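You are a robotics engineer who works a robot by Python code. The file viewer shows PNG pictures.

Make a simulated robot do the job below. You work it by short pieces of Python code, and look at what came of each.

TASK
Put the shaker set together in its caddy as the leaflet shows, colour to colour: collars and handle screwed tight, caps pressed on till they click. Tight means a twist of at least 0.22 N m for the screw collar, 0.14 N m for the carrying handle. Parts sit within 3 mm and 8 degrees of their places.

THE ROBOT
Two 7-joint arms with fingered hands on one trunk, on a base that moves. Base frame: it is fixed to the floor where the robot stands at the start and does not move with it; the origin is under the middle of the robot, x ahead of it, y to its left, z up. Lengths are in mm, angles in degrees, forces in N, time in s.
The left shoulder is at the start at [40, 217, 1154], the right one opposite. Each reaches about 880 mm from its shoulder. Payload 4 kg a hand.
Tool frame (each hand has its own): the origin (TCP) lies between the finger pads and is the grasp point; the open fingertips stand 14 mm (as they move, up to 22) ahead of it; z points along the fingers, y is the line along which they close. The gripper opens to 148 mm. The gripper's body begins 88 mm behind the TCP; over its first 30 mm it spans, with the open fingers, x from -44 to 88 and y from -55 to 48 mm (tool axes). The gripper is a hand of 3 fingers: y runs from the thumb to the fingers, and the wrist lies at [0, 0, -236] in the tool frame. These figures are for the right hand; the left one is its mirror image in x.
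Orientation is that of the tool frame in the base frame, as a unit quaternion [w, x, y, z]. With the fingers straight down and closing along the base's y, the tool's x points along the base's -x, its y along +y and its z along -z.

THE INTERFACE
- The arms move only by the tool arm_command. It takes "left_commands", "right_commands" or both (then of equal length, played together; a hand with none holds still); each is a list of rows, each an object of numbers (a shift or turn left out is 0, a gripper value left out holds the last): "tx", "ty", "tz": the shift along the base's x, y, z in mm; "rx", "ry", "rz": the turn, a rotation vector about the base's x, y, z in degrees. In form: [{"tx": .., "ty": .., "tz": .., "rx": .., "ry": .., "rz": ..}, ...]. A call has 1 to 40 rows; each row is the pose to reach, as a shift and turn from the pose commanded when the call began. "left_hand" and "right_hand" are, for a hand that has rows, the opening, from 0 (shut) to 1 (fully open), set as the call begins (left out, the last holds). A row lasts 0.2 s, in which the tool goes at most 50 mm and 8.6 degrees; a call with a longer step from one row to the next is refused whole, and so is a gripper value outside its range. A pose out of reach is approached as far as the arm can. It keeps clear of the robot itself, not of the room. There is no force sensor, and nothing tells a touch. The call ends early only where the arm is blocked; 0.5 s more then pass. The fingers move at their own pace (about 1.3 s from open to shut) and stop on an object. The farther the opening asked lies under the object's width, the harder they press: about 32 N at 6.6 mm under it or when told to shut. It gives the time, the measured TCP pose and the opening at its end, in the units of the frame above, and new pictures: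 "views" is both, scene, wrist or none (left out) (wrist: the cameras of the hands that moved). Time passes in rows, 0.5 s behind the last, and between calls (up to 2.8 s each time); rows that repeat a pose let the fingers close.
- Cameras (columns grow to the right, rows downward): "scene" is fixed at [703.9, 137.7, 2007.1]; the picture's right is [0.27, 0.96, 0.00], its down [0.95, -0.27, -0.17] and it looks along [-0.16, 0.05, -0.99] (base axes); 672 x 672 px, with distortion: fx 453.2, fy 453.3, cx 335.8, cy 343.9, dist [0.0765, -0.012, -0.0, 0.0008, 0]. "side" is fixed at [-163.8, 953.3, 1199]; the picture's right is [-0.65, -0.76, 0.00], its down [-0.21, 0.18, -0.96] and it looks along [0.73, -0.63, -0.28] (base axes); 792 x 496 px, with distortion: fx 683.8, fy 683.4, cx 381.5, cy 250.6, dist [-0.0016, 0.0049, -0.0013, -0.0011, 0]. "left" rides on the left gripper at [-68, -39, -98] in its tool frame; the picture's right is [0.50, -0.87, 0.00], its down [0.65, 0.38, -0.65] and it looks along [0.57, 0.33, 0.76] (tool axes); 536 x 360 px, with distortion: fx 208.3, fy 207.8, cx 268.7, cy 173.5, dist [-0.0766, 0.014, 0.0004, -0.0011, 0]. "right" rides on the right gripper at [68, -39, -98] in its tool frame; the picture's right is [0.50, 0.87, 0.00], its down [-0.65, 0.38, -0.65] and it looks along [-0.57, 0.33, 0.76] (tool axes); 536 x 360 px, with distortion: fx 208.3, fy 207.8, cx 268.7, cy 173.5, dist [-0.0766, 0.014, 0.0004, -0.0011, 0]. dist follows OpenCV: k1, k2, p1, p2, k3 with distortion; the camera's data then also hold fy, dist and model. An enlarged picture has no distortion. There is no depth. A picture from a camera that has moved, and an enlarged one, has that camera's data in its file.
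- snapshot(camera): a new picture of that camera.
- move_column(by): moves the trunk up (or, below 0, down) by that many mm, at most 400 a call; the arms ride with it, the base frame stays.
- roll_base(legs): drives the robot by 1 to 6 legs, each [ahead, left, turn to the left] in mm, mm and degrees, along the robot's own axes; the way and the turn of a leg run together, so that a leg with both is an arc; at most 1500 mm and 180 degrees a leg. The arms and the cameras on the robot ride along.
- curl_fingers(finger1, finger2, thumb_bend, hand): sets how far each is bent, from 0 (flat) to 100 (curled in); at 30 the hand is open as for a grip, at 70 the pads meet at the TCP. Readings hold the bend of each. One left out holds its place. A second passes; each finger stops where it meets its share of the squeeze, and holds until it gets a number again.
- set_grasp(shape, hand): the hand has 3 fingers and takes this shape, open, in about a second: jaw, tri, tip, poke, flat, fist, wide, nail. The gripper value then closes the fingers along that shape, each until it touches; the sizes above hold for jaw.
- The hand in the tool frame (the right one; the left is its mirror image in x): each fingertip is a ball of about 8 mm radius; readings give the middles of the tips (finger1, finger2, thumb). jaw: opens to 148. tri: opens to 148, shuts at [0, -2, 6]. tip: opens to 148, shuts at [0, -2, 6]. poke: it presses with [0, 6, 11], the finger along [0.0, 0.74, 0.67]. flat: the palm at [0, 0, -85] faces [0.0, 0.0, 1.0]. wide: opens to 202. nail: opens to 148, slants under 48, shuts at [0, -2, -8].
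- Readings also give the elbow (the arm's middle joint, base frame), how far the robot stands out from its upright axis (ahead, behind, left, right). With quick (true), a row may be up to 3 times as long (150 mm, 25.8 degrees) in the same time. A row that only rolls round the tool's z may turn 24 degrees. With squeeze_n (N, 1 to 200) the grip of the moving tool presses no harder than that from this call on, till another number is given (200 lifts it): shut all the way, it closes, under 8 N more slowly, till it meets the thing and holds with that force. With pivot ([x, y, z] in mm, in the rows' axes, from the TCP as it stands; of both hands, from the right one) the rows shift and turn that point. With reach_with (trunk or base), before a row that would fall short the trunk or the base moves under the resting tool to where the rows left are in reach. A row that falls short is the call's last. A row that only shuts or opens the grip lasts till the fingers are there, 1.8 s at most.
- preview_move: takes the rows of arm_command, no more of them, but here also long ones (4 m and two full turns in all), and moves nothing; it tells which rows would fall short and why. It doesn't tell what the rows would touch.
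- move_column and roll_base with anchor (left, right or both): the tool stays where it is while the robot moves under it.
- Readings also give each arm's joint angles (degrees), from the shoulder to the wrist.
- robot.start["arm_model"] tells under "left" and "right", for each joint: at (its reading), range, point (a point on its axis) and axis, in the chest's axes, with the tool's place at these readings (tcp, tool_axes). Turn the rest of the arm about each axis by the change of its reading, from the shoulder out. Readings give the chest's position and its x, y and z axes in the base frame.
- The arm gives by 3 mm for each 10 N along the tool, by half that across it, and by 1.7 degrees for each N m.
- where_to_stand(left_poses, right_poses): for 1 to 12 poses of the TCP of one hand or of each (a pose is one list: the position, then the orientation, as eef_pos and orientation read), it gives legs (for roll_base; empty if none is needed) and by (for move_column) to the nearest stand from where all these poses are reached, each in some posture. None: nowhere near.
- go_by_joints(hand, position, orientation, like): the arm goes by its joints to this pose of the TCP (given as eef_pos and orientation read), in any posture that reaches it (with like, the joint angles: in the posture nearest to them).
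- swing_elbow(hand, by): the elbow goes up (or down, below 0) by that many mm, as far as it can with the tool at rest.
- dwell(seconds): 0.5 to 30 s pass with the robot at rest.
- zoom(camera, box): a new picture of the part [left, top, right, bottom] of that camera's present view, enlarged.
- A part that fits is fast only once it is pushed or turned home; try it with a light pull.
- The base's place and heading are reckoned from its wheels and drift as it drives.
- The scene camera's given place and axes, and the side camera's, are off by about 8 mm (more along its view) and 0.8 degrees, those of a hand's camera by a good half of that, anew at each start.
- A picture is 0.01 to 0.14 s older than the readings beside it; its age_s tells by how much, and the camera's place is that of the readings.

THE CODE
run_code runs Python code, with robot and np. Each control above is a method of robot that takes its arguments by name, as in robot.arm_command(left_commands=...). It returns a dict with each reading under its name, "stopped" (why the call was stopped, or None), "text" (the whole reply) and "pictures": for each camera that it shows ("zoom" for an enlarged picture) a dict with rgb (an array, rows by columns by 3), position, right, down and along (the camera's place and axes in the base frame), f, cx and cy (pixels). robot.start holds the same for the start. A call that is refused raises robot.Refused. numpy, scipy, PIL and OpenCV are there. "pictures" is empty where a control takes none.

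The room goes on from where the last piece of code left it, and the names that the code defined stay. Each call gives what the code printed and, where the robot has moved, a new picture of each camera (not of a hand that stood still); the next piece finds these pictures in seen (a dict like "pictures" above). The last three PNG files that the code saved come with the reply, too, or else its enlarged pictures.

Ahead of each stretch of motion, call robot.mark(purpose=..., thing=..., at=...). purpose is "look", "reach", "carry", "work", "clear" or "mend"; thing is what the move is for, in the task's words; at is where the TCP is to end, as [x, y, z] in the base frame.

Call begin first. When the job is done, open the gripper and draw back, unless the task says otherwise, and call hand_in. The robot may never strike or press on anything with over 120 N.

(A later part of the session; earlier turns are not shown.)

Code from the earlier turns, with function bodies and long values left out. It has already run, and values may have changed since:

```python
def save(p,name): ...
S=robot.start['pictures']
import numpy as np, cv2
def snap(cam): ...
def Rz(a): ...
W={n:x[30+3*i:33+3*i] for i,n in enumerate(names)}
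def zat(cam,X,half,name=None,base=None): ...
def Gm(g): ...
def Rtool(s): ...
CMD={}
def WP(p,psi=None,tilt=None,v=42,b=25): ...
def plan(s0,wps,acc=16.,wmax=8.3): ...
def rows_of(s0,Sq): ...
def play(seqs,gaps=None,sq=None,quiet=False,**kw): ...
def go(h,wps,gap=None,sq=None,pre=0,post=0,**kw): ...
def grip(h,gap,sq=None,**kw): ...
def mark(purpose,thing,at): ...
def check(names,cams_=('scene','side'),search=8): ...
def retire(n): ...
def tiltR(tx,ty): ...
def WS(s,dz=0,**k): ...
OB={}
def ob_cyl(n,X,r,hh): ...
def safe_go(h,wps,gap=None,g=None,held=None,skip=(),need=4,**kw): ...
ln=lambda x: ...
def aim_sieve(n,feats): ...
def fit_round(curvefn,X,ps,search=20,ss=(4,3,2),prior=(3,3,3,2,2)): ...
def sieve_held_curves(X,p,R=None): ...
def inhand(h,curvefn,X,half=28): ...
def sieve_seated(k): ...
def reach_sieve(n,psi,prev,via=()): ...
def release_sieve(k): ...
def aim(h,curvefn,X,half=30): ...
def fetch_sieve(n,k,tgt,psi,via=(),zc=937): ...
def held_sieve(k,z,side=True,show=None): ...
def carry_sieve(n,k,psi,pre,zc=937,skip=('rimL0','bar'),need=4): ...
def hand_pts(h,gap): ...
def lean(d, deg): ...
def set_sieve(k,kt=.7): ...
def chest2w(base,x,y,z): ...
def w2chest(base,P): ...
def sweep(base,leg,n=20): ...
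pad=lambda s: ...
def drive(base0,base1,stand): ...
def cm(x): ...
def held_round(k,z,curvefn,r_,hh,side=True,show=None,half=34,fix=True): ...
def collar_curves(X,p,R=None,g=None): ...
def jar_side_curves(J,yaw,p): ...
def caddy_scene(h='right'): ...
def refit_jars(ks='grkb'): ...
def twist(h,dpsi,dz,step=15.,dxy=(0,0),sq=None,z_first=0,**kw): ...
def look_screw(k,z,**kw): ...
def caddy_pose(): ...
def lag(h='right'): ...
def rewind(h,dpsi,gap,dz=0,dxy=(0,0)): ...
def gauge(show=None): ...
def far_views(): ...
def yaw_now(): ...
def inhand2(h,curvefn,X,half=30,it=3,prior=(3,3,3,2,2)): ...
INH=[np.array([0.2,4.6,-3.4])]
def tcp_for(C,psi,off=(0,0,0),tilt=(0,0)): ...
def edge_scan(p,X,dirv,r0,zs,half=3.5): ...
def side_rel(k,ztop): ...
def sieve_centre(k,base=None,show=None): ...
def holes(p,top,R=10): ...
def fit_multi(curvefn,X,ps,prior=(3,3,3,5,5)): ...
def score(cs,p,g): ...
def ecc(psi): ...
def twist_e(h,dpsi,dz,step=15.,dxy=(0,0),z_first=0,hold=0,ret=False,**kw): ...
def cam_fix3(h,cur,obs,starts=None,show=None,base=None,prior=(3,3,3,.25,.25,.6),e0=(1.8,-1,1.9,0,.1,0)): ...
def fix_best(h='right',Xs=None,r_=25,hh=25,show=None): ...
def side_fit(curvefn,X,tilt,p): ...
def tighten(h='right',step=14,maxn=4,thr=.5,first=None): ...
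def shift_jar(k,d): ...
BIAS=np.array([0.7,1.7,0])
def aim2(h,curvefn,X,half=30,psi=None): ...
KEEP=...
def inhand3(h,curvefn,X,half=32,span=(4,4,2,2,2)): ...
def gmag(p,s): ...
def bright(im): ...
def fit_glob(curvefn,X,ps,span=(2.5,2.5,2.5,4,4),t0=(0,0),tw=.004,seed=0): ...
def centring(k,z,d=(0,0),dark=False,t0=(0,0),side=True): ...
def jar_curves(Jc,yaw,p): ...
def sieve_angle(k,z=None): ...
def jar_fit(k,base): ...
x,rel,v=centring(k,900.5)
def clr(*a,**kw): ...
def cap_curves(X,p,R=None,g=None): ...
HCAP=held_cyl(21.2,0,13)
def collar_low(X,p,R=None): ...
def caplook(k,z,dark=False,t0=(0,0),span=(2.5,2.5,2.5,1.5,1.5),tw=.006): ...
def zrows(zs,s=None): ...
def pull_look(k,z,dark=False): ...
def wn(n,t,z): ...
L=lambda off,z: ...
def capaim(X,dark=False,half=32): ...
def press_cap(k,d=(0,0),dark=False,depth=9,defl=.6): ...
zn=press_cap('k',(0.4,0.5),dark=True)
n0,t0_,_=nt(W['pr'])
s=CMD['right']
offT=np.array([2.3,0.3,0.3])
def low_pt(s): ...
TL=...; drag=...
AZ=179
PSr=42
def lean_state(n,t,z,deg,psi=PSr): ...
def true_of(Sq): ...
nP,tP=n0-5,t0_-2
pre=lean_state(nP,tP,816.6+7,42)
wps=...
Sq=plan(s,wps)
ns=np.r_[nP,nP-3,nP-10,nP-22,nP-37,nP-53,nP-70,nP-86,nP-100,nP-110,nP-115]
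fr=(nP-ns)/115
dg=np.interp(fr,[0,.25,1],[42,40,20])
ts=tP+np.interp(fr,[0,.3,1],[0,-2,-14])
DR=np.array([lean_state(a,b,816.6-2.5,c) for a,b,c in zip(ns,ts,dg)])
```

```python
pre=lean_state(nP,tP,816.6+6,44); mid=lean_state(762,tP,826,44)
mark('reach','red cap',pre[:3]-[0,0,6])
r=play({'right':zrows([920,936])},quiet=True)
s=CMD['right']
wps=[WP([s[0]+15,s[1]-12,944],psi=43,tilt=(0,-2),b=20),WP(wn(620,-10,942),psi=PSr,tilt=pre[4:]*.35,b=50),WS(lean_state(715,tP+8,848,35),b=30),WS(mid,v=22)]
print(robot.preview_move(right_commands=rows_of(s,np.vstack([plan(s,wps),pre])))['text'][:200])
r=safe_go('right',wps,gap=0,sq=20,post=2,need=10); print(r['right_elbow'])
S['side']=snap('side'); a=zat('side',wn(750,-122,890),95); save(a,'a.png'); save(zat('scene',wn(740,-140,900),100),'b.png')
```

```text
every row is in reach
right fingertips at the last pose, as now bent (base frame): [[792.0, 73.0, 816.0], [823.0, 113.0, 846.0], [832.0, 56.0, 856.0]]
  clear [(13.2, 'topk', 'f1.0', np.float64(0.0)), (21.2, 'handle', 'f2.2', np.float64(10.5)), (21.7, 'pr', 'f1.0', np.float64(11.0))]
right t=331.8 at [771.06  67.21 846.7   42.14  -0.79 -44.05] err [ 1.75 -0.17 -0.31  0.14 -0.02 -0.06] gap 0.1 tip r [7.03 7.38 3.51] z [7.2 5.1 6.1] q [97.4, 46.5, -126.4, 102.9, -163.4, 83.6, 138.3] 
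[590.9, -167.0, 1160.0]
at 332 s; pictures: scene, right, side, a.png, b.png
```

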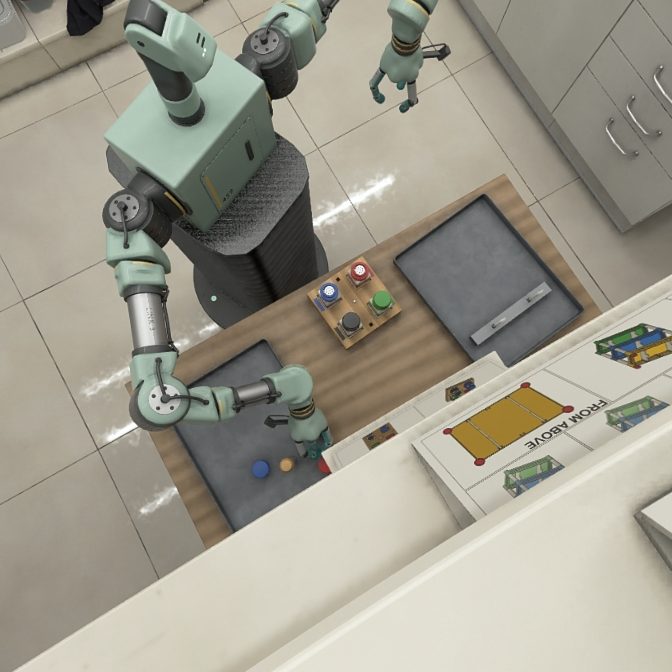

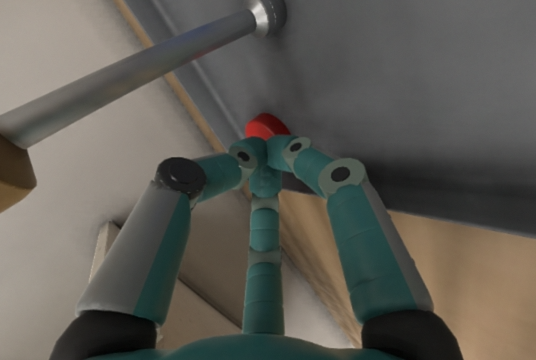

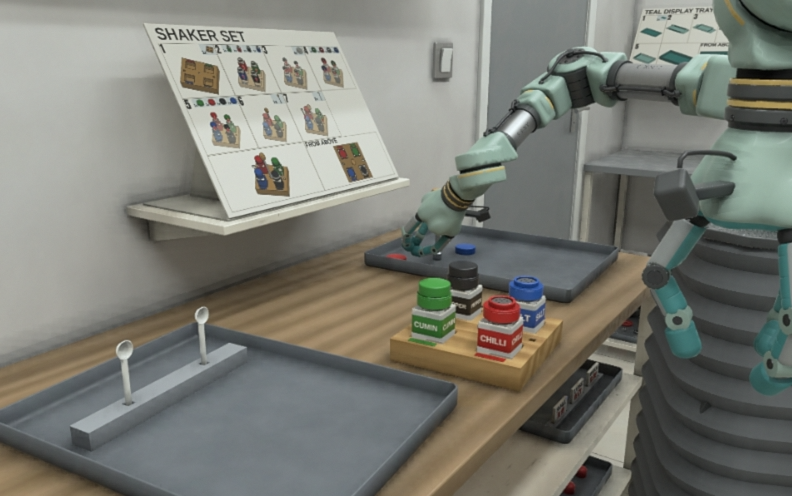

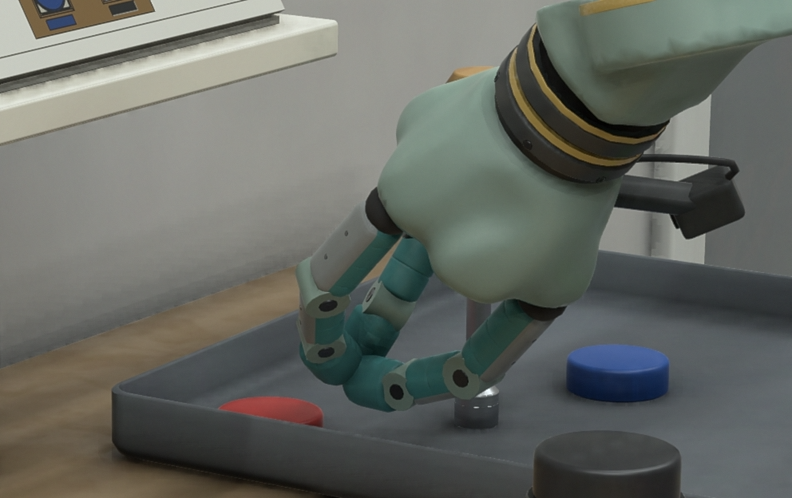

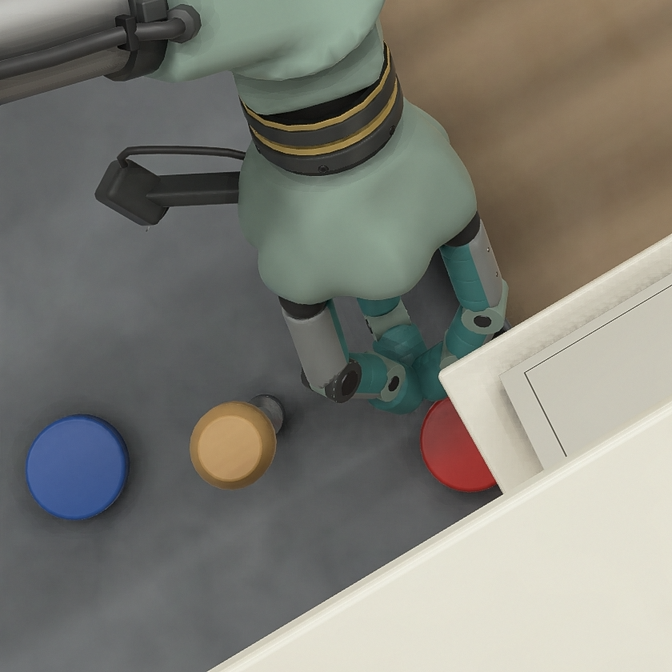

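```python
base=snap('right'); KEEP['h2']=base; KEEP['foot2']=zat('right',W['knob']-[0,0,135],22,base=base)
on=lean_state(nP,tP,816.6-2.5,44); s=CMD['right']
wps=[WS(pre,v=14,b=4),WS(on,v=4)]
print(robot.preview_move(right_commands=rows_of(s,plan(s,wps)))['text'][:60])
r=go('right',wps,post=2); print(r['right_fingertips'])
S['side']=snap('side'); save(zat('side',wn(795,-122,835),25),'a.png'); save(zat('side',wn(750,-122,890),95),'b.png'); save(zat('right',W['pr'],40),'c.png')
```

```text
every row is in reach
right fingertips at the last pose, as 
right t=333.2 at [807.72  76.58 835.8   42.14  -0.68 -44.01] err [ 1.41 -0.1   0.69  0.14  0.09 -0.02] gap 0.1 tip r [7.03 7.38 3.51] z [7.2 5.1 6.1] q [93.8, 44.8, -123.4, 92.8, -160.0, 77.2, 135.1] 
[[4.5, 5.4, 7.2], [-6.6, 3.3, 5.1], [-0.3, -3.5, 6.1]]
at 333 s; pictures: scene, right, side, a.png, b.png, c.png
```

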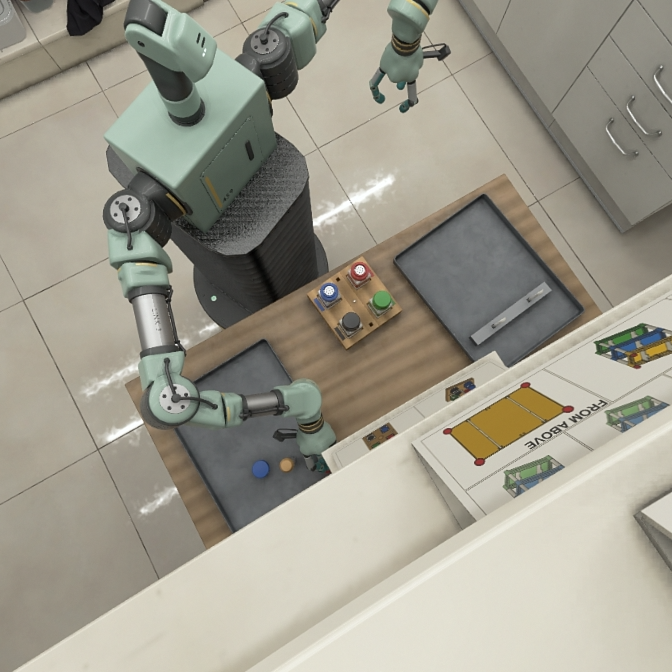

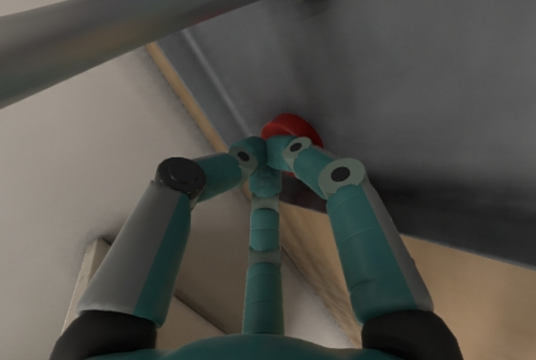

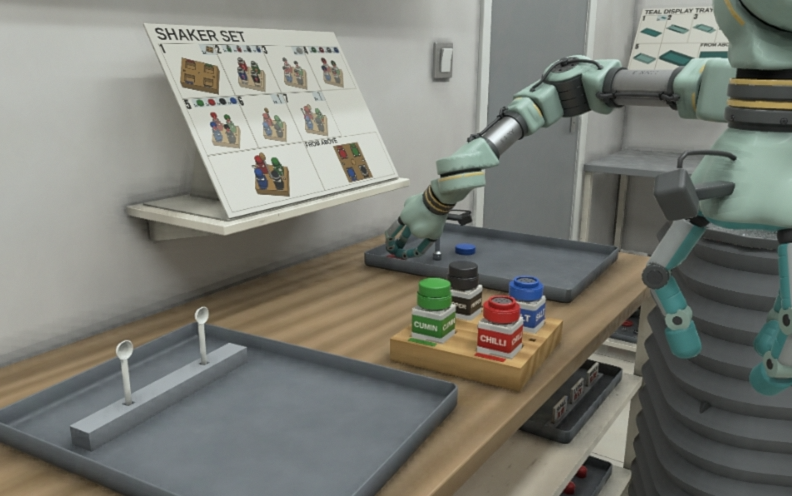

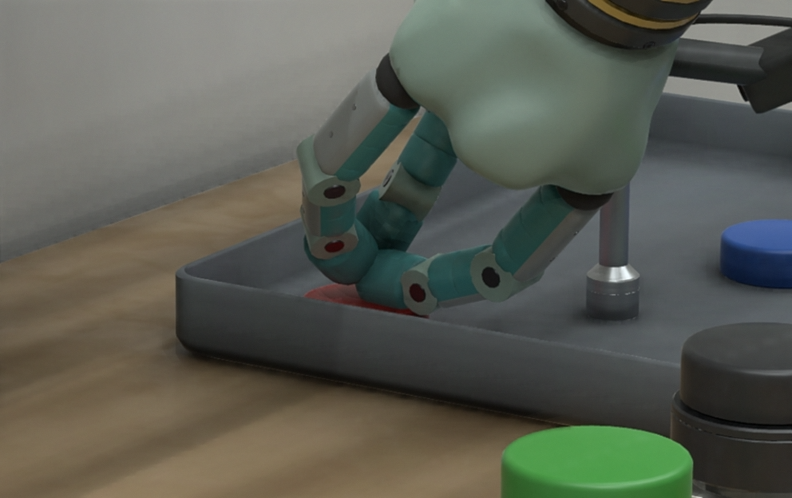

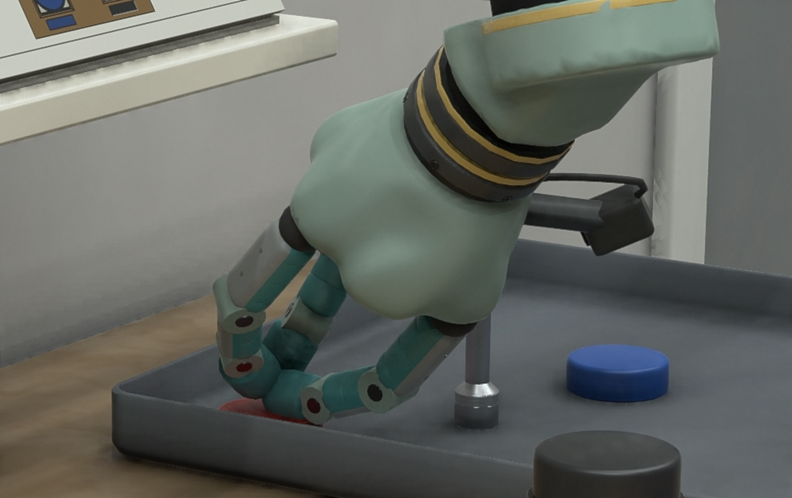

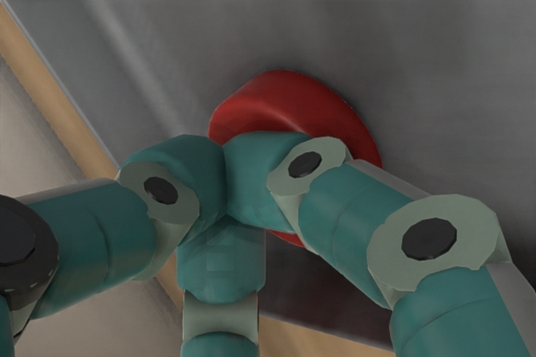

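```python
ns=np.r_[nP,nP,nP-3,nP-10,nP-19,nP-25,nP-25]; zs=816.6-np.r_[4,5,5,5,5,5,5]
DR=np.array([lean_state(a,tP-(nP-a)*.06,b,44-(nP-a)*.12) for a,b in zip(ns,zs)])
mark('work','red cap',lean_state(685,-138,816.6,20)[:3])
r=play({'right':DR}); print(r['right_fingertips'])
S['side']=snap('side'); save(zat('side',wn(780,-122,835),25),'a.png'); save(zat('right',wn(780,-123,816),40),'c.png'); save(zat('scene',wn(780,-123,816),60),'b.png')
```

```text
right t=335.2 at [784.28  69.93 835.9   42.12  -0.58 -41.22] err [ 1.26  0.8   3.43  0.12  0.14 -0.23] gap 0.1 tip r [5.67 7.38 3.51] z [6.9 5.1 6.1] q [94.6, 46.7, -123.1, 97.6, -158.9, 79.3, 134.5] 
[[3.7, 4.3, 6.9], [-6.6, 3.3, 5.1], [-0.3, -3.5, 6.1]]
at 335 s; pictures: scene, right, side, a.png, c.png, b.png
```

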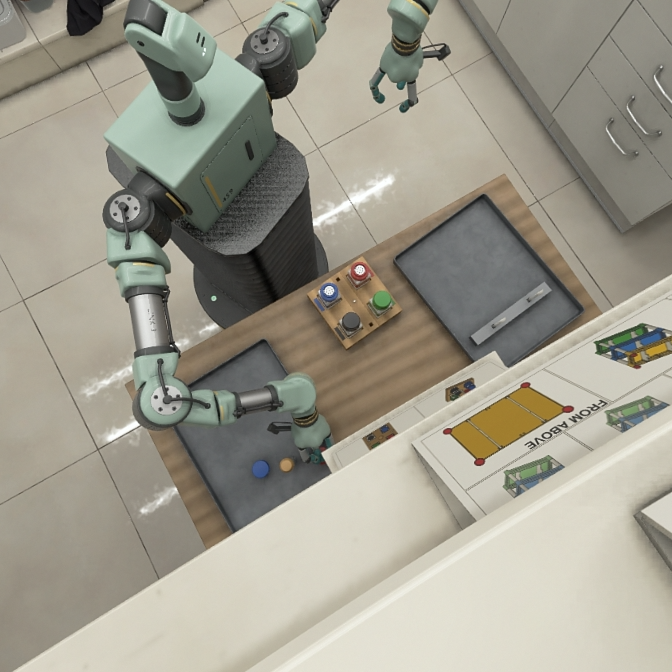

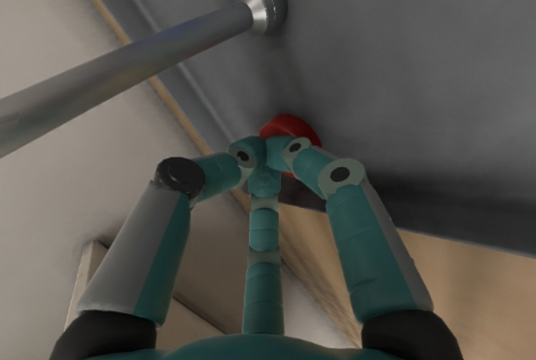

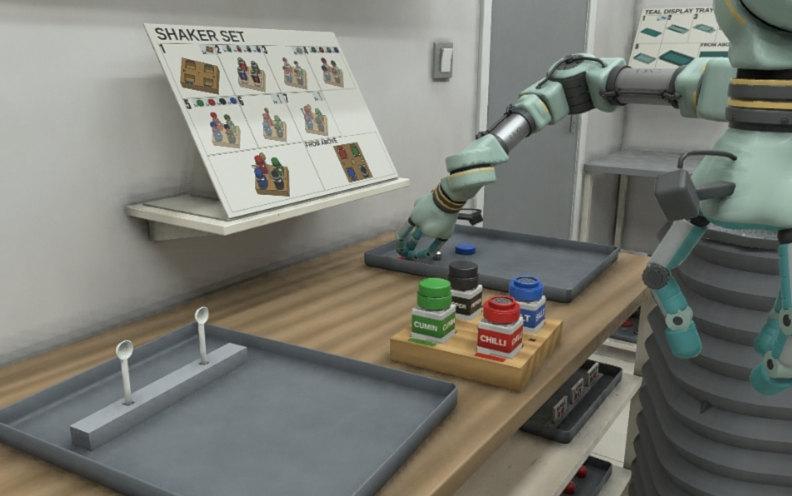

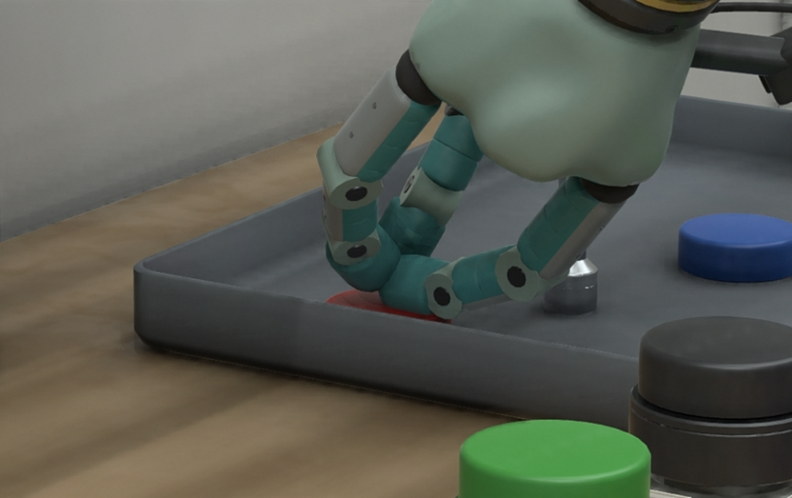

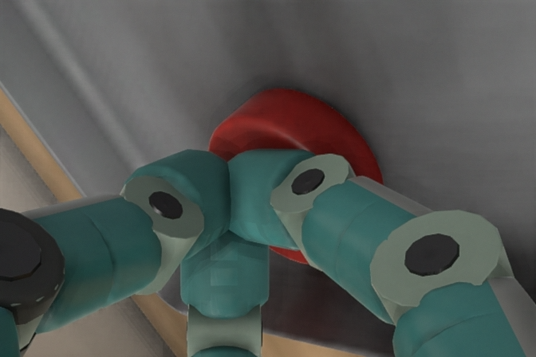

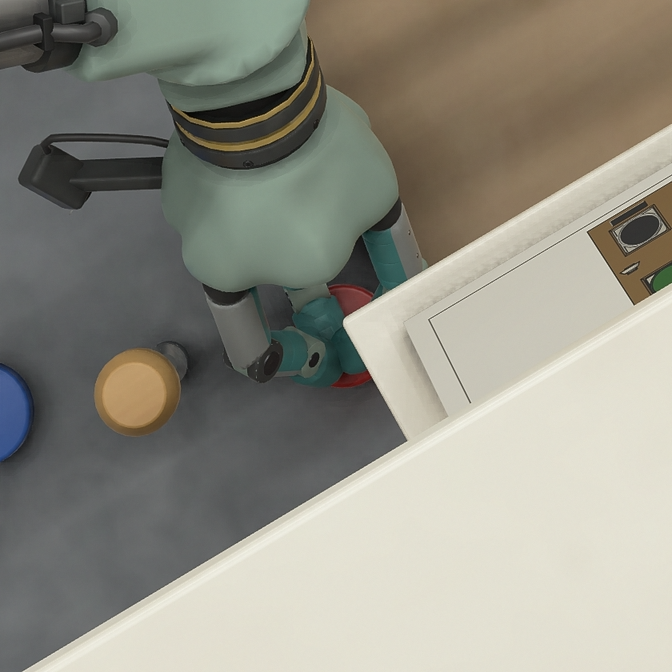

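```python
n1=nP-25; ns=n1-np.r_[4,14,29,45,61,76,87,92,92]; fr=(n1-ns)/92
dg=np.interp(fr,[0,.15,1],[41,39,20]); ts=tP-1.5+np.interp(fr,[0,.35,1],[0,-1.5,-13])
DR=np.array([lean_state(a,b,816.6-4.3,c) for a,b,c in zip(ns,ts,dg)])
print(clr('right',true_of(DR)+[0,0,3,0,0,0],0,skip=('pr',),show=4)); print(robot.preview_move(right_commands=rows_of(CMD['right'],DR))['text'][:30])
r=play({'right':DR}); print(r['right_fingertips'])
S['side']=snap('side'); save(zat('side',wn(690,-137,835),25),'a.png'); save(zat('right',wn(690,-137,816),40),'c.png'); save(zat('scene',wn(700,-137,816),60),'b.png')
```

```text
clear [(17.3, 'rimR0', 'f1.1', (0.0)), (17.4, 'handle', 'f2.2', (1.5)), (30.0, 'shelf', 'body-112', (0.0)), (51.5, 'leaflet', 'body-112', (0.0))]
every row is in reach
right fi
right t=337.3 at [701.86  35.85 833.2   42.29  -0.13 -20.28] err [ 1.1   1.82  1.83  0.29  0.22 -0.28] gap 0.1 tip r [5.67 7.38 5.3 ] z [6.9 5.1 6.8] q [98.2, 54.7, -119.8, 105.9, -136.4, 79.6, 121.9] 
[[3.7, 4.3, 6.9], [-6.6, 3.3, 5.1], [0.1, -5.3, 6.8]]
at 337 s; pictures: scene, right, side, a.png, c.png, b.png
```

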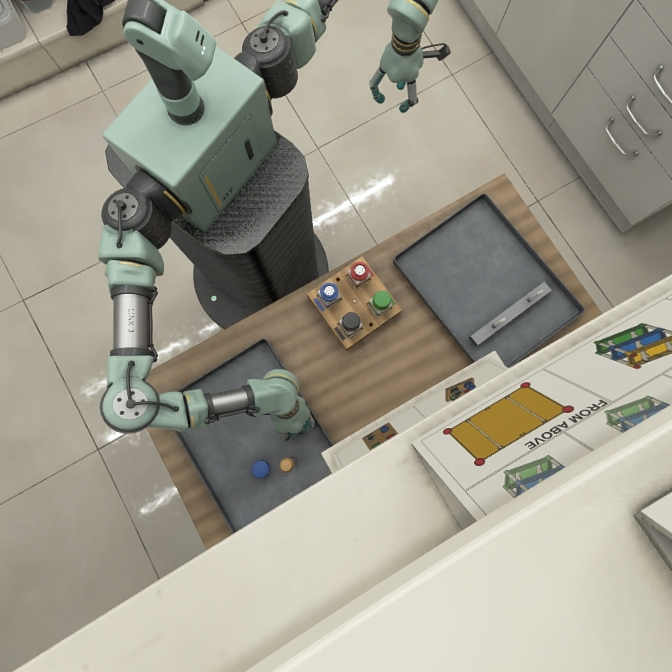

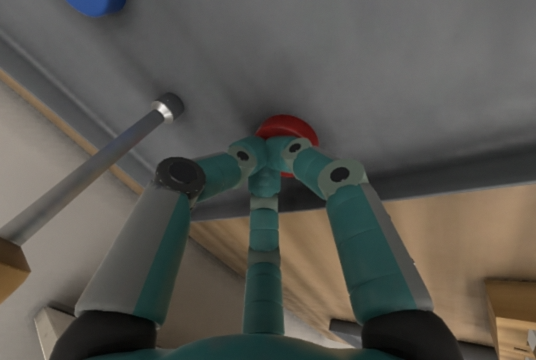

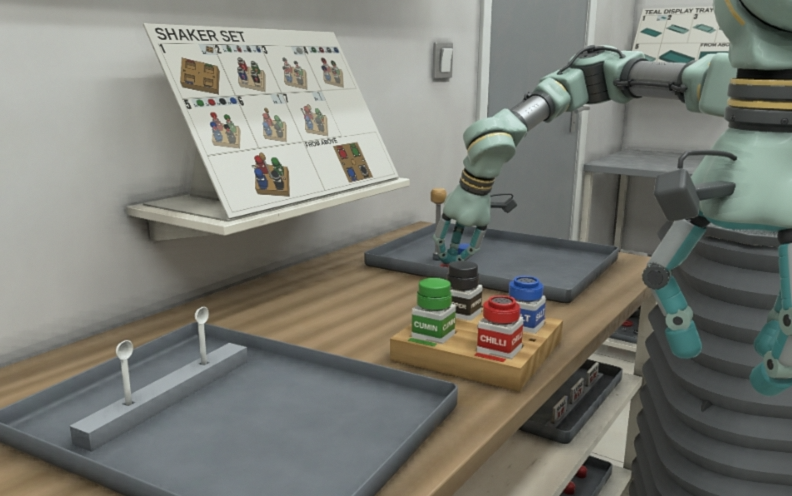

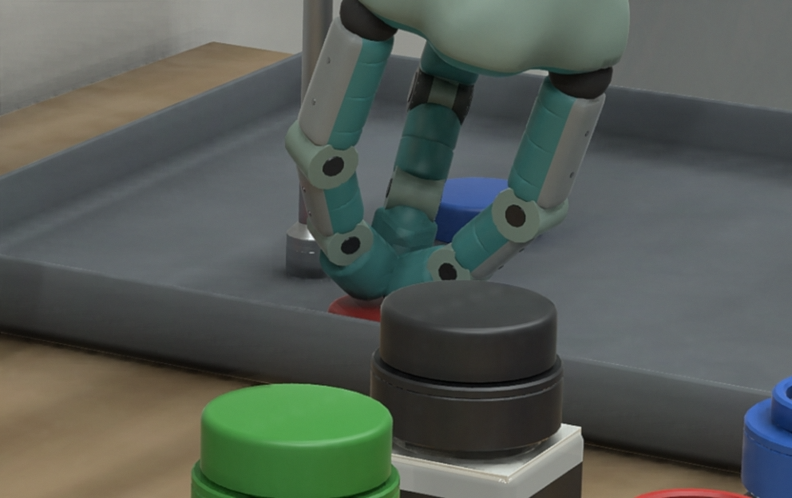

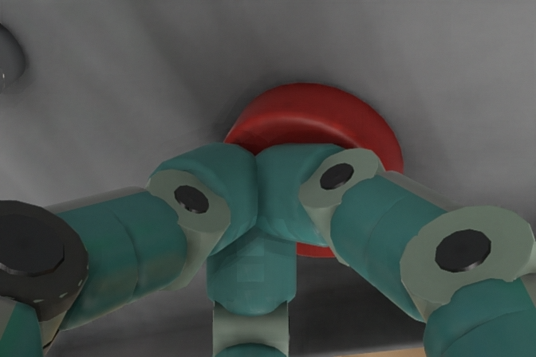

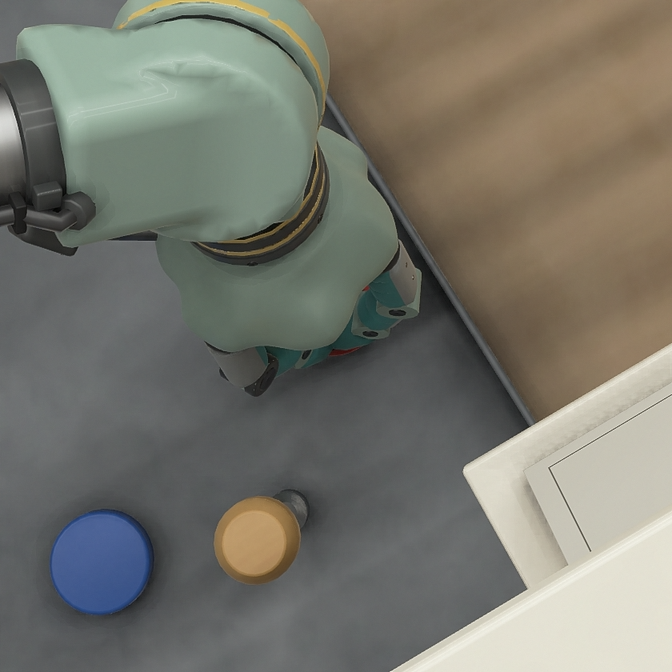

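```python
X=wn(688.5,-135.5,816.6); W['pr']=X.copy(); ob_cyl('pr',X,21.2,12.6)
mark('reach','red cap',X+[0,0,2.5])
r=play({'right':zrows([840])},quiet=True)
A=X-offT; wps=[WP([A[0],A[1],848],psi=24,tilt=(0,0))]
print(clr('right',true_of([np.r_[A[:2],848,24,0,0],np.r_[A[:2],819,24,0,0]]),54,skip=('pr',),show=4))
r=safe_go('right',wps,gap=55,skip=('pr',),post=2,need=8)
x,d,base,hb=capaim(X); check(['knob'])
```

```text
clear [(7.5, 'rimR0', 'f1.1', (1.0)), (21.2, 'handle', 'body-130', (1.0)), (36.2, 'shelf', 'body-130', (0.2)), (56.0, 'leaflet', 'body-130', (0.0))]
  clear [(14.8, 'rimR0', 'f1.0', np.float64(0.0)), (24.1, 'handle', 'body-94', np.float64(5.0)), (38.3, 'shelf', 'body-130', np.float64(5.0))]
right t=339.6 at [699.07  37.17 847.3   24.01   0.16  -0.2 ] err [ 0.6   1.16 -0.7   0.01  0.16 -0.2 ] gap 54.9 tip r [36.   36.12 34.9 ] z [5.8 5.6 6. ] q [98.8, 52.8, -115.3, 88.2, -108.6, 85.0, 112.4] 
  seen [-4.88  3.08  0.1 ] [0.813, 0.813, 0.813, 0.813] cap-axis [ -3.77   2.49 -30.28]
knob scene (0.82, array([-0.86,  0.78])) | knob side None |
at 340 s; pictures: scene, right, side, c.png
```

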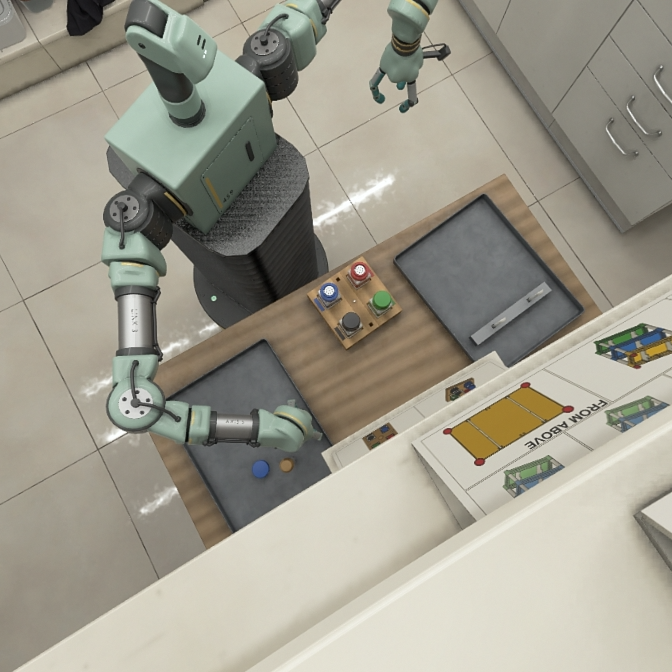

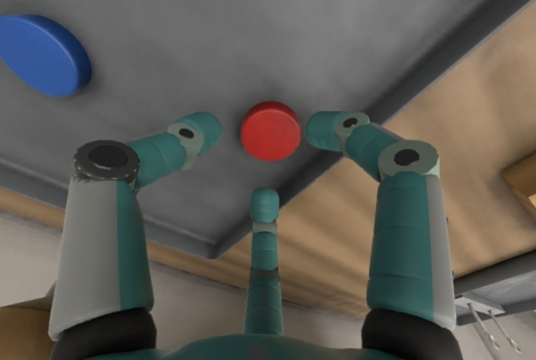

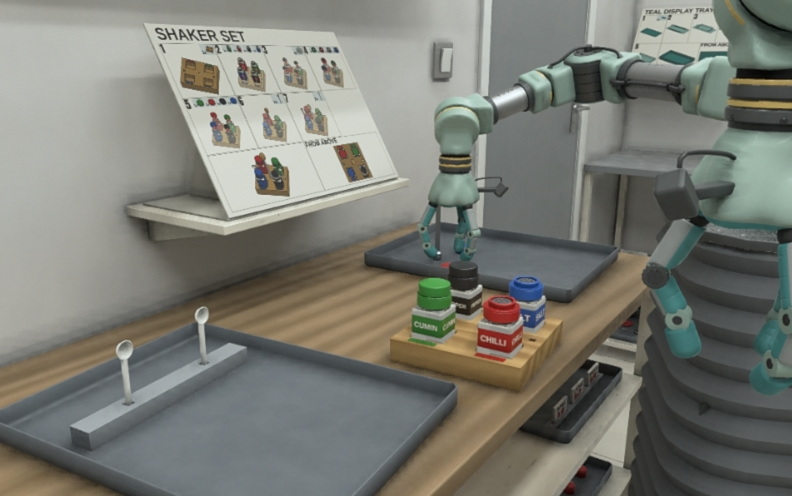

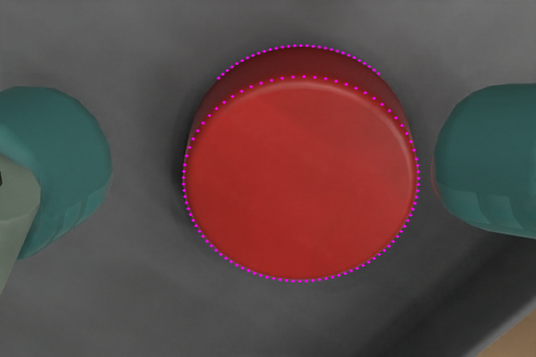

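```python
s=CMD['right']; T=s[:3]+[d[0],d[1]-0.3,d[2]+1.6]
r=go('right',[WP([T[0],T[1],836],psi=19,b=4,v=12),WP(T,psi=18,v=10)])
r=grip('right',0,20)
inh=inhand3('right',cap_curves,x[:3]); assert abs(inh[2])<3 and 35<r['right_finger_gap']<42
INH[0]=inh-BIAS+[-0.8,0.8,0.8]
retire('pr'); OB.pop('pr')
k='r'; C=W['C'+k]; off=np.array([3.2,-0.5,1.2]); PS=40
T=tcp_for([C[0],C[1],916.5],PS,off); s=CMD['right']
mark('carry','red cap',T-[0,0,10])
wps=[WP([s[0]-4,s[1],875],psi=19,b=25),WP([560,140,950],psi=28,b=60),WP([T[0]+20,T[1]-16,950],psi=PS,b=22),WP([T[0],T[1],936],psi=PS,b=8,v=25),WP(T,psi=PS,v=14)]
print(robot.preview_move(right_commands=rows_of(s,plan(s,wps)))['text'][:30])
r=safe_go('right',wps,g=38,held=HCAP,skip=('topr','flr','jr'),post=2,need=7)
x,xc,v=caplook(k,916.5,span=(3,3,2.5,1.5,1.5))
```

```text
right t=340.8 at [695.98  38.59 819.9   18.16   0.    -0.  ] err [ 1.27  0.39  0.58  0.16  0.   -0.  ] gap 54.9 tip r [36.   34.52 34.9 ] z [5.8 6.2 6. ] q [94.7, 52.2, -114.3, 87.6, -109.7, 82.2, 120.3] 
right t=342.2 at [696.57  37.08 818.3   18.16  -0.13   0.1 ] err [ 1.86 -1.12 -1.02  0.16 -0.13  0.1 ] gap 38.1 tip r [27.05 23.89 24.7 ] z [5.1 5.4 4.9] q [94.6, 52.2, -114.4, 87.6, -109.7, 82.2, 120.3] 
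  in hand (cam) [ 2.79  1.78 -0.8 ] tilt rel [-0.34  1.02] [0.841, 0.841, 0.841, 0.841] world [693.26  37.56 818.74  -0.28   0.92]
every row is in reach
right fi
  clear [(11.6, 'rimR0', 'f1.1', np.float64(0.0)), (27.3, 'topk', 'f1.0', np.float64(10.2)), (27.7, 'handle', 'body-130', np.float64(0.0))]
right t=346.9 at [362.83 298.72 915.9   39.87   0.29  -0.14] err [ 1.73 -0.41  0.6  -0.13  0.29 -0.14] gap 38.7 tip r [27.3  25.59 24.11] z [4.5 5.3 5.2] q [100.8, 7.3, -101.6, 102.6, -109.8, 92.8, 153.7] 
  fix3 [ 1.82  1.83  1.85 -0.01  0.08 -0.05] n 579 [0.637, 0.637, 0.637, 0.637]
  hand-cmd [ 4.85 -0.68  1.55  0.06  0.19 -0.14]
  cap top [-0.16  1.13] z 916.72 tilt [-0.76 -0.79] [1.428, 1.428] | collar [-0.61  0.37  0.39] [1.353, 1.353] | bottom-collar [0.62 0.59] in hand [1.14 1.35 0.13] tips [[23.0, 14.7, 4.5], [-22.1, 12.9, 5.3], [-0.8, -24.1, 5.2]]
at 347 s; pictures: scene, right, side, c.png, d.png
```

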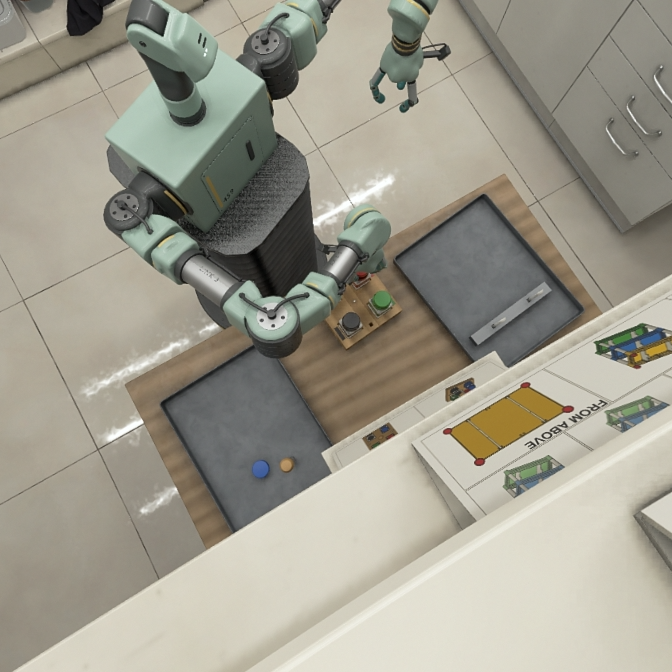

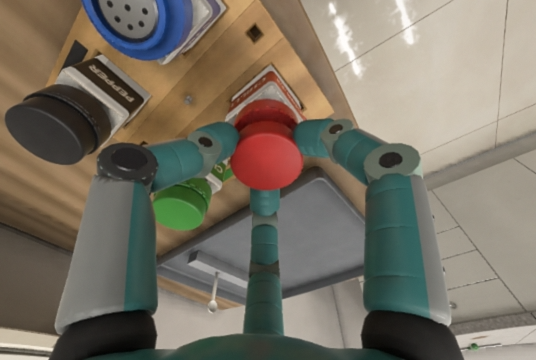

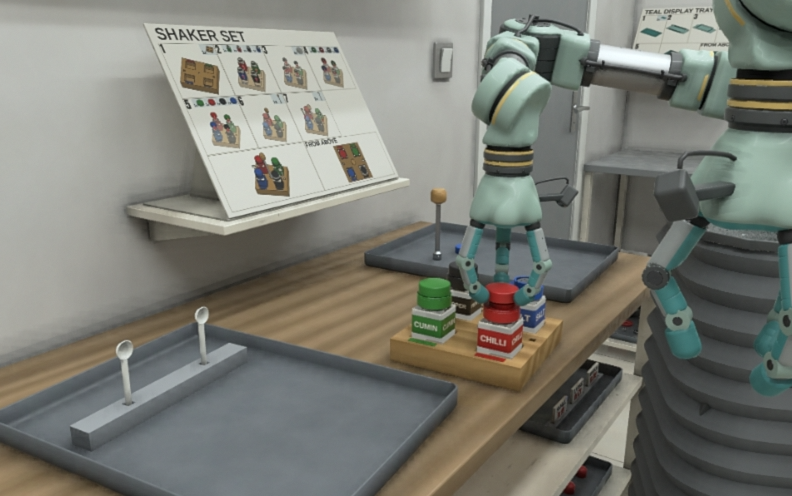

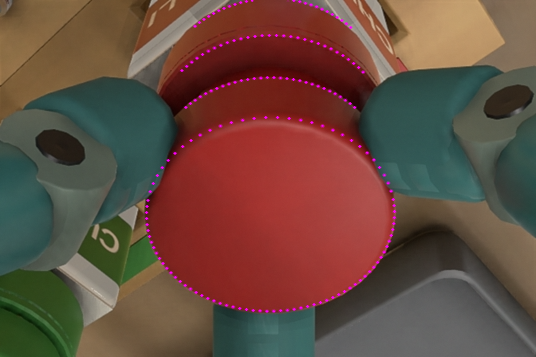

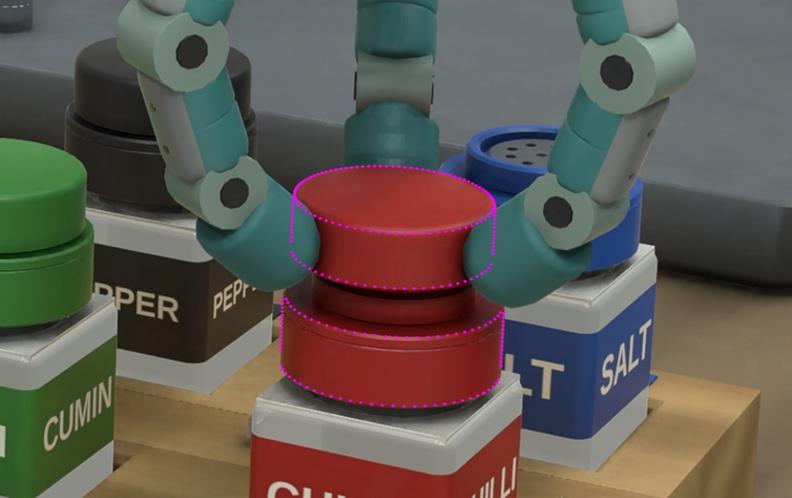

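```python
def set_cap(k,x,xc,dark=False,g=.8):
    bot=x[:3]+tiltR(x[3],x[4])@[0,0,-6]; d=np.r_[-(bot[:2]-xc[:2])*g,0,0,-.6*x[3:]]; s=CMD['right'].copy(); D=x[2]-907.9
    r=play({'right':np.array([s+d*f-[0,0,dz,0,0,0] for f,dz in ((.7,0.3),(1,D-7),(1,D-5.5),(1,D-3.7),(1,D-1.8),(1,D),(1,D),(1,D))])})
    return caplook(k,908.5,dark=dark,span=(2,2,3.5,1.5,1.5))
x,xc,v=set_cap(k,x,xc)
rel=x[:2]-xc[:2]; assert x[2]<909.2 and np.linalg.norm(rel)<1.5
mark('work','red cap',CMD['right'][:3]-[0,0,3])
zn=press_cap(k,-rel*.7); print(zn)
```

```text
right t=348.5 at [361.93 299.23 912.3   39.98   0.25   0.33] err [ 1.26  0.64  5.81 -0.02 -0.21 -0.14] gap 39.6 tip r [27.3  24.27 23.71] z [4.5 5.2 2.9] q [100.0, 7.3, -101.7, 102.3, -110.0, 92.4, 153.6] 
  fix3 [ 2.56  0.22  2.08 -0.01 -0.04 -0.07] n 547 [0.642, 0.642, 0.642, 0.642]
  hand-cmd [ 4.43 -0.32  6.08  0.06 -0.14 -0.21]
  cap top [-1.35  1.33] z 913.29 tilt [-1.6  -1.51] [1.445, 1.445] | collar [-0.09  0.24  0.09] [1.468, 1.468] | bottom-collar [-0.93  0.73] in hand [ 1.15  1.87 -0.7 ] tips [[23.0, 14.7, 4.5], [-20.8, 12.5, 5.2], [-0.5, -23.7, 2.9]]
Traceback (most recent call last):
  File "code160", line 6, in <module>
    rel=x[:2]-xc[:2]; assert x[2]<909.2 and np.linalg.norm(rel)<1.5
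                             ^^^^^^^^^^^^^^^^^^^^^^^^^^^^^^^^^^^^^^
AssertionError
at 349 s; pictures: scene, right, side, c.png, d.png
```

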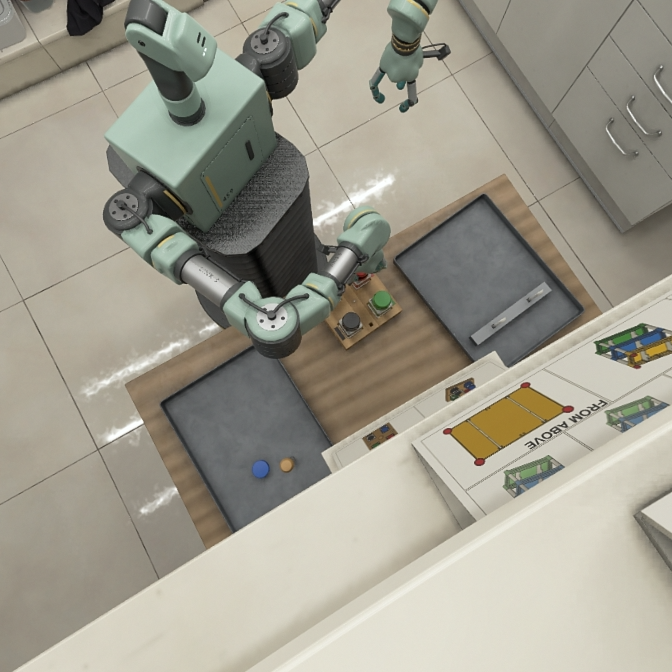

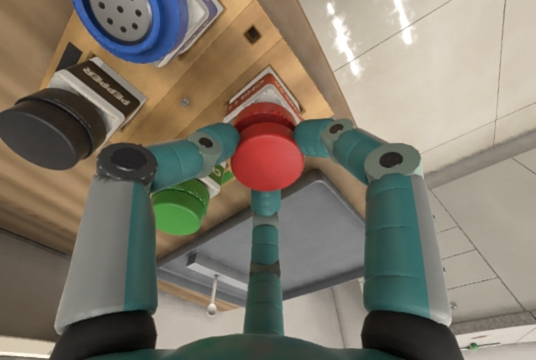

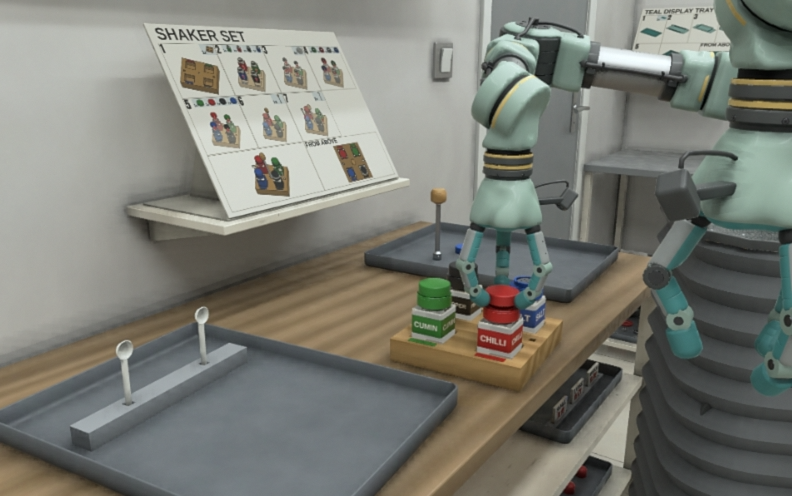

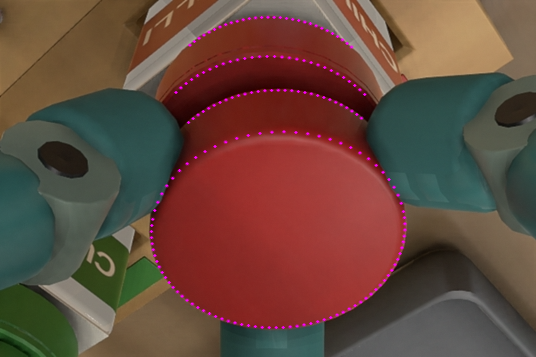

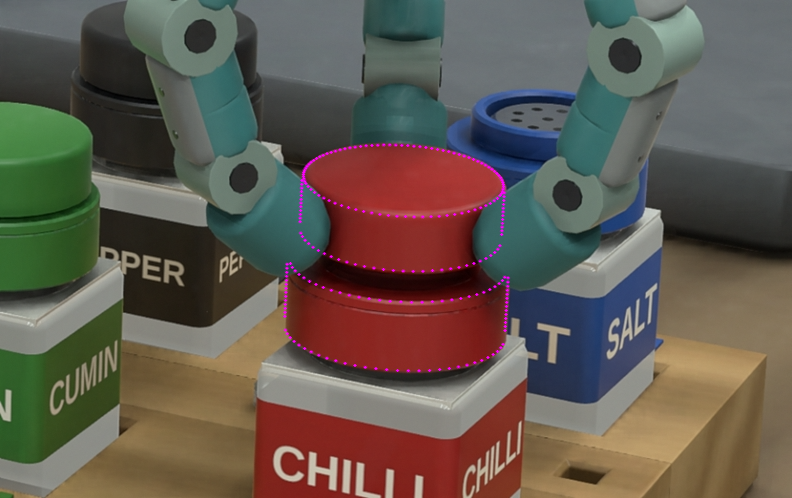

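```python
W['Cr']=np.r_[xc[:2],900.5]; C=W['Cr']
mark('mend','red cap',CMD['right'][:3]+[0.7,-0.6,0])
s=CMD['right'].copy()
r=play({'right':np.array([s+[0,0,4,0,0,0],s+[0.3,-0.3,7,0,0,0],s+[0.7,-0.6,7,0,0,0],s+[0.7,-0.6,7,0,0,0],s+[0.7,-0.6,7,0,0,0]])})
x,xc,v=caplook(k,915.5,span=(2,2,2,1.5,1.5))
```

```text
right t=349.6 at [362.73 298.72 913.1   39.98   0.1    0.4 ] err [ 1.36  0.73 -0.39 -0.02 -0.36 -0.08] gap 39.6 tip r [27.3  26.21 23.9 ] z [4.5 5.1 5.2] q [100.3, 7.5, -101.5, 102.6, -109.7, 92.6, 153.6] 
  fix3 [ 2.77 -0.14  2.84 -0.04  0.1  -0.04] n 546 [0.66, 0.66, 0.66, 0.66]
  hand-cmd [ 4.24 -0.32  1.56  0.06 -0.16 -0.09]
  cap top [-0.55  0.3 ] z 915.37 tilt [-1.08 -0.72] [1.469, 1.469] | collar [-0.39  0.2   0.29] [1.456, 1.456] | bottom-collar [-0.   -0.15] in hand [ 1.12  1.59 -0.29] tips [[23.0, 14.7, 4.5], [-22.7, 13.1, 5.1], [0.4, -23.9, 5.2]]
at 350 s; pictures: scene, side, c.png, d.png
```

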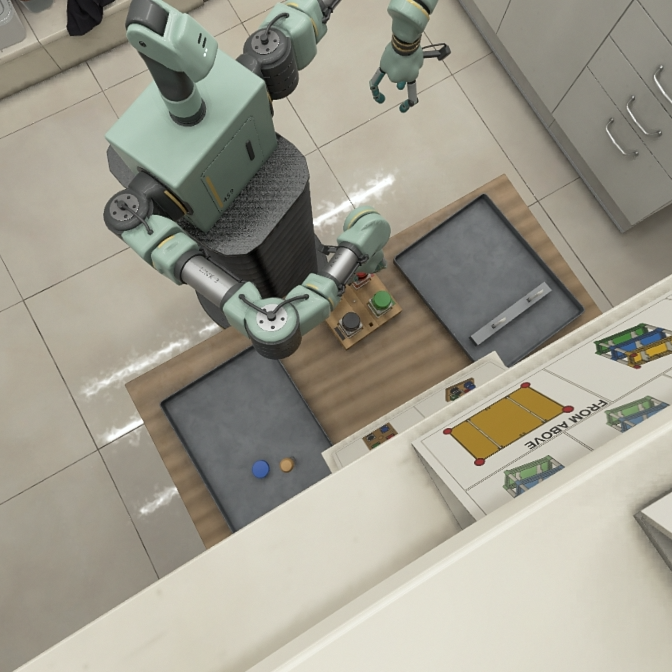

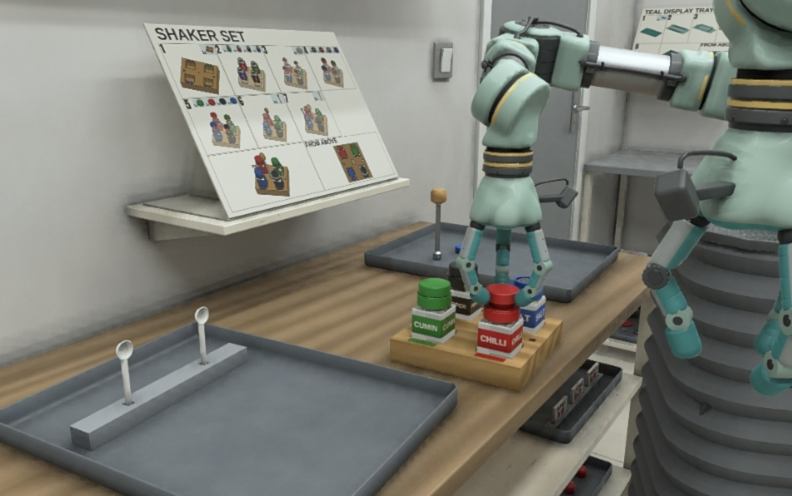

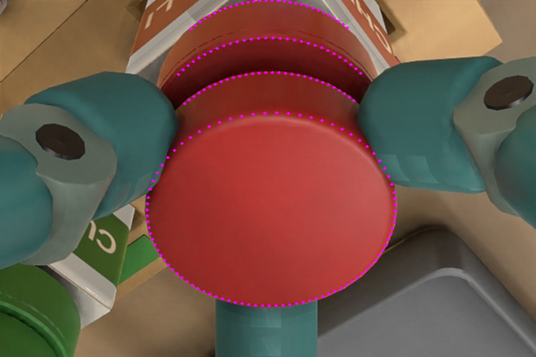

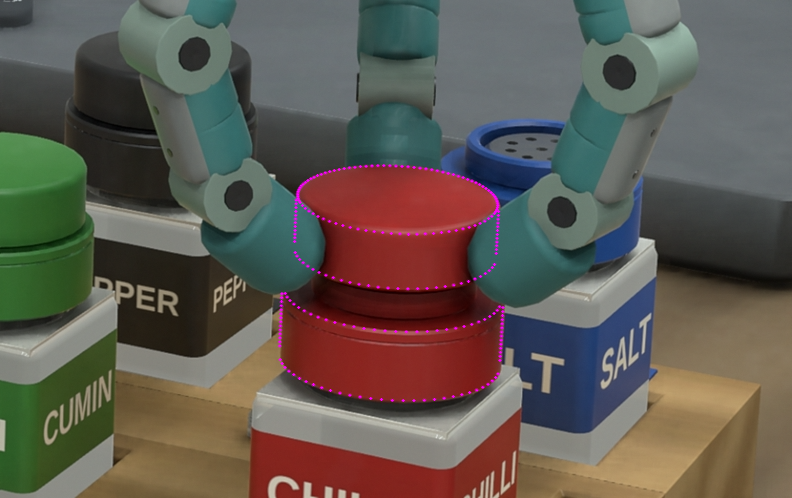

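```python
s=CMD['right'].copy(); d=np.array([0.3,-0.1,0,0,0.5,0.4]); D=x[2]-908.0
r=play({'right':np.array([s+d-[0,0,dz,0,0,0] for dz in (0.6,1.8,3,4.5,6,D,D,D)])})
x,xc,v=caplook(k,909.5,span=(2,2,3.5,1.5,1.5))
rel=x[:2]-xc[:2]; assert x[2]<909.2 and np.linalg.norm(rel)<1.5
mark('work','red cap',CMD['right'][:3]-[0,0,3])
zn=press_cap(k,-rel*.7); print(zn)
```

```text
right t=351.3 at [361.93 299.43 910.3   39.98   0.84   1.03] err [ 0.26  1.54  4.18 -0.02 -0.11  0.16] gap 40.0 tip r [25.33 26.21 25.1 ] z [4.4 5.1 4.6] q [99.5, 8.1, -101.4, 102.9, -110.1, 91.7, 153.7] 
  fix3 [ 2.65  0.69  1.51 -0.12  0.1  -0.17] n 523 [0.657, 0.657, 0.657, 0.657]
  hand-cmd [ 4.54 -0.33  5.22  0.05  0.03  0.14]
  cap top [ 1.07 -0.09] z 912.59 tilt [-0.26  2.26] [1.403, 1.403] | collar [-0.42  0.3   0.07] [1.486, 1.486] | bottom-collar [ 0.99 -0.45] in hand [ 0.53  0.75 -1.2 ] tips [[22.2, 12.2, 4.4], [-22.7, 13.1, 5.1], [0.0, -25.1, 4.6]]
Traceback (most recent call last):
  File "code162", line 4, in <module>
    rel=x[:2]-xc[:2]; assert x[2]<909.2 and np.linalg.norm(rel)<1.5
                             ^^^^^^^^^^^^^^^^^^^^^^^^^^^^^^^^^^^^^^
AssertionError
at 351 s; pictures: scene, right, side, c.png, d.png
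```

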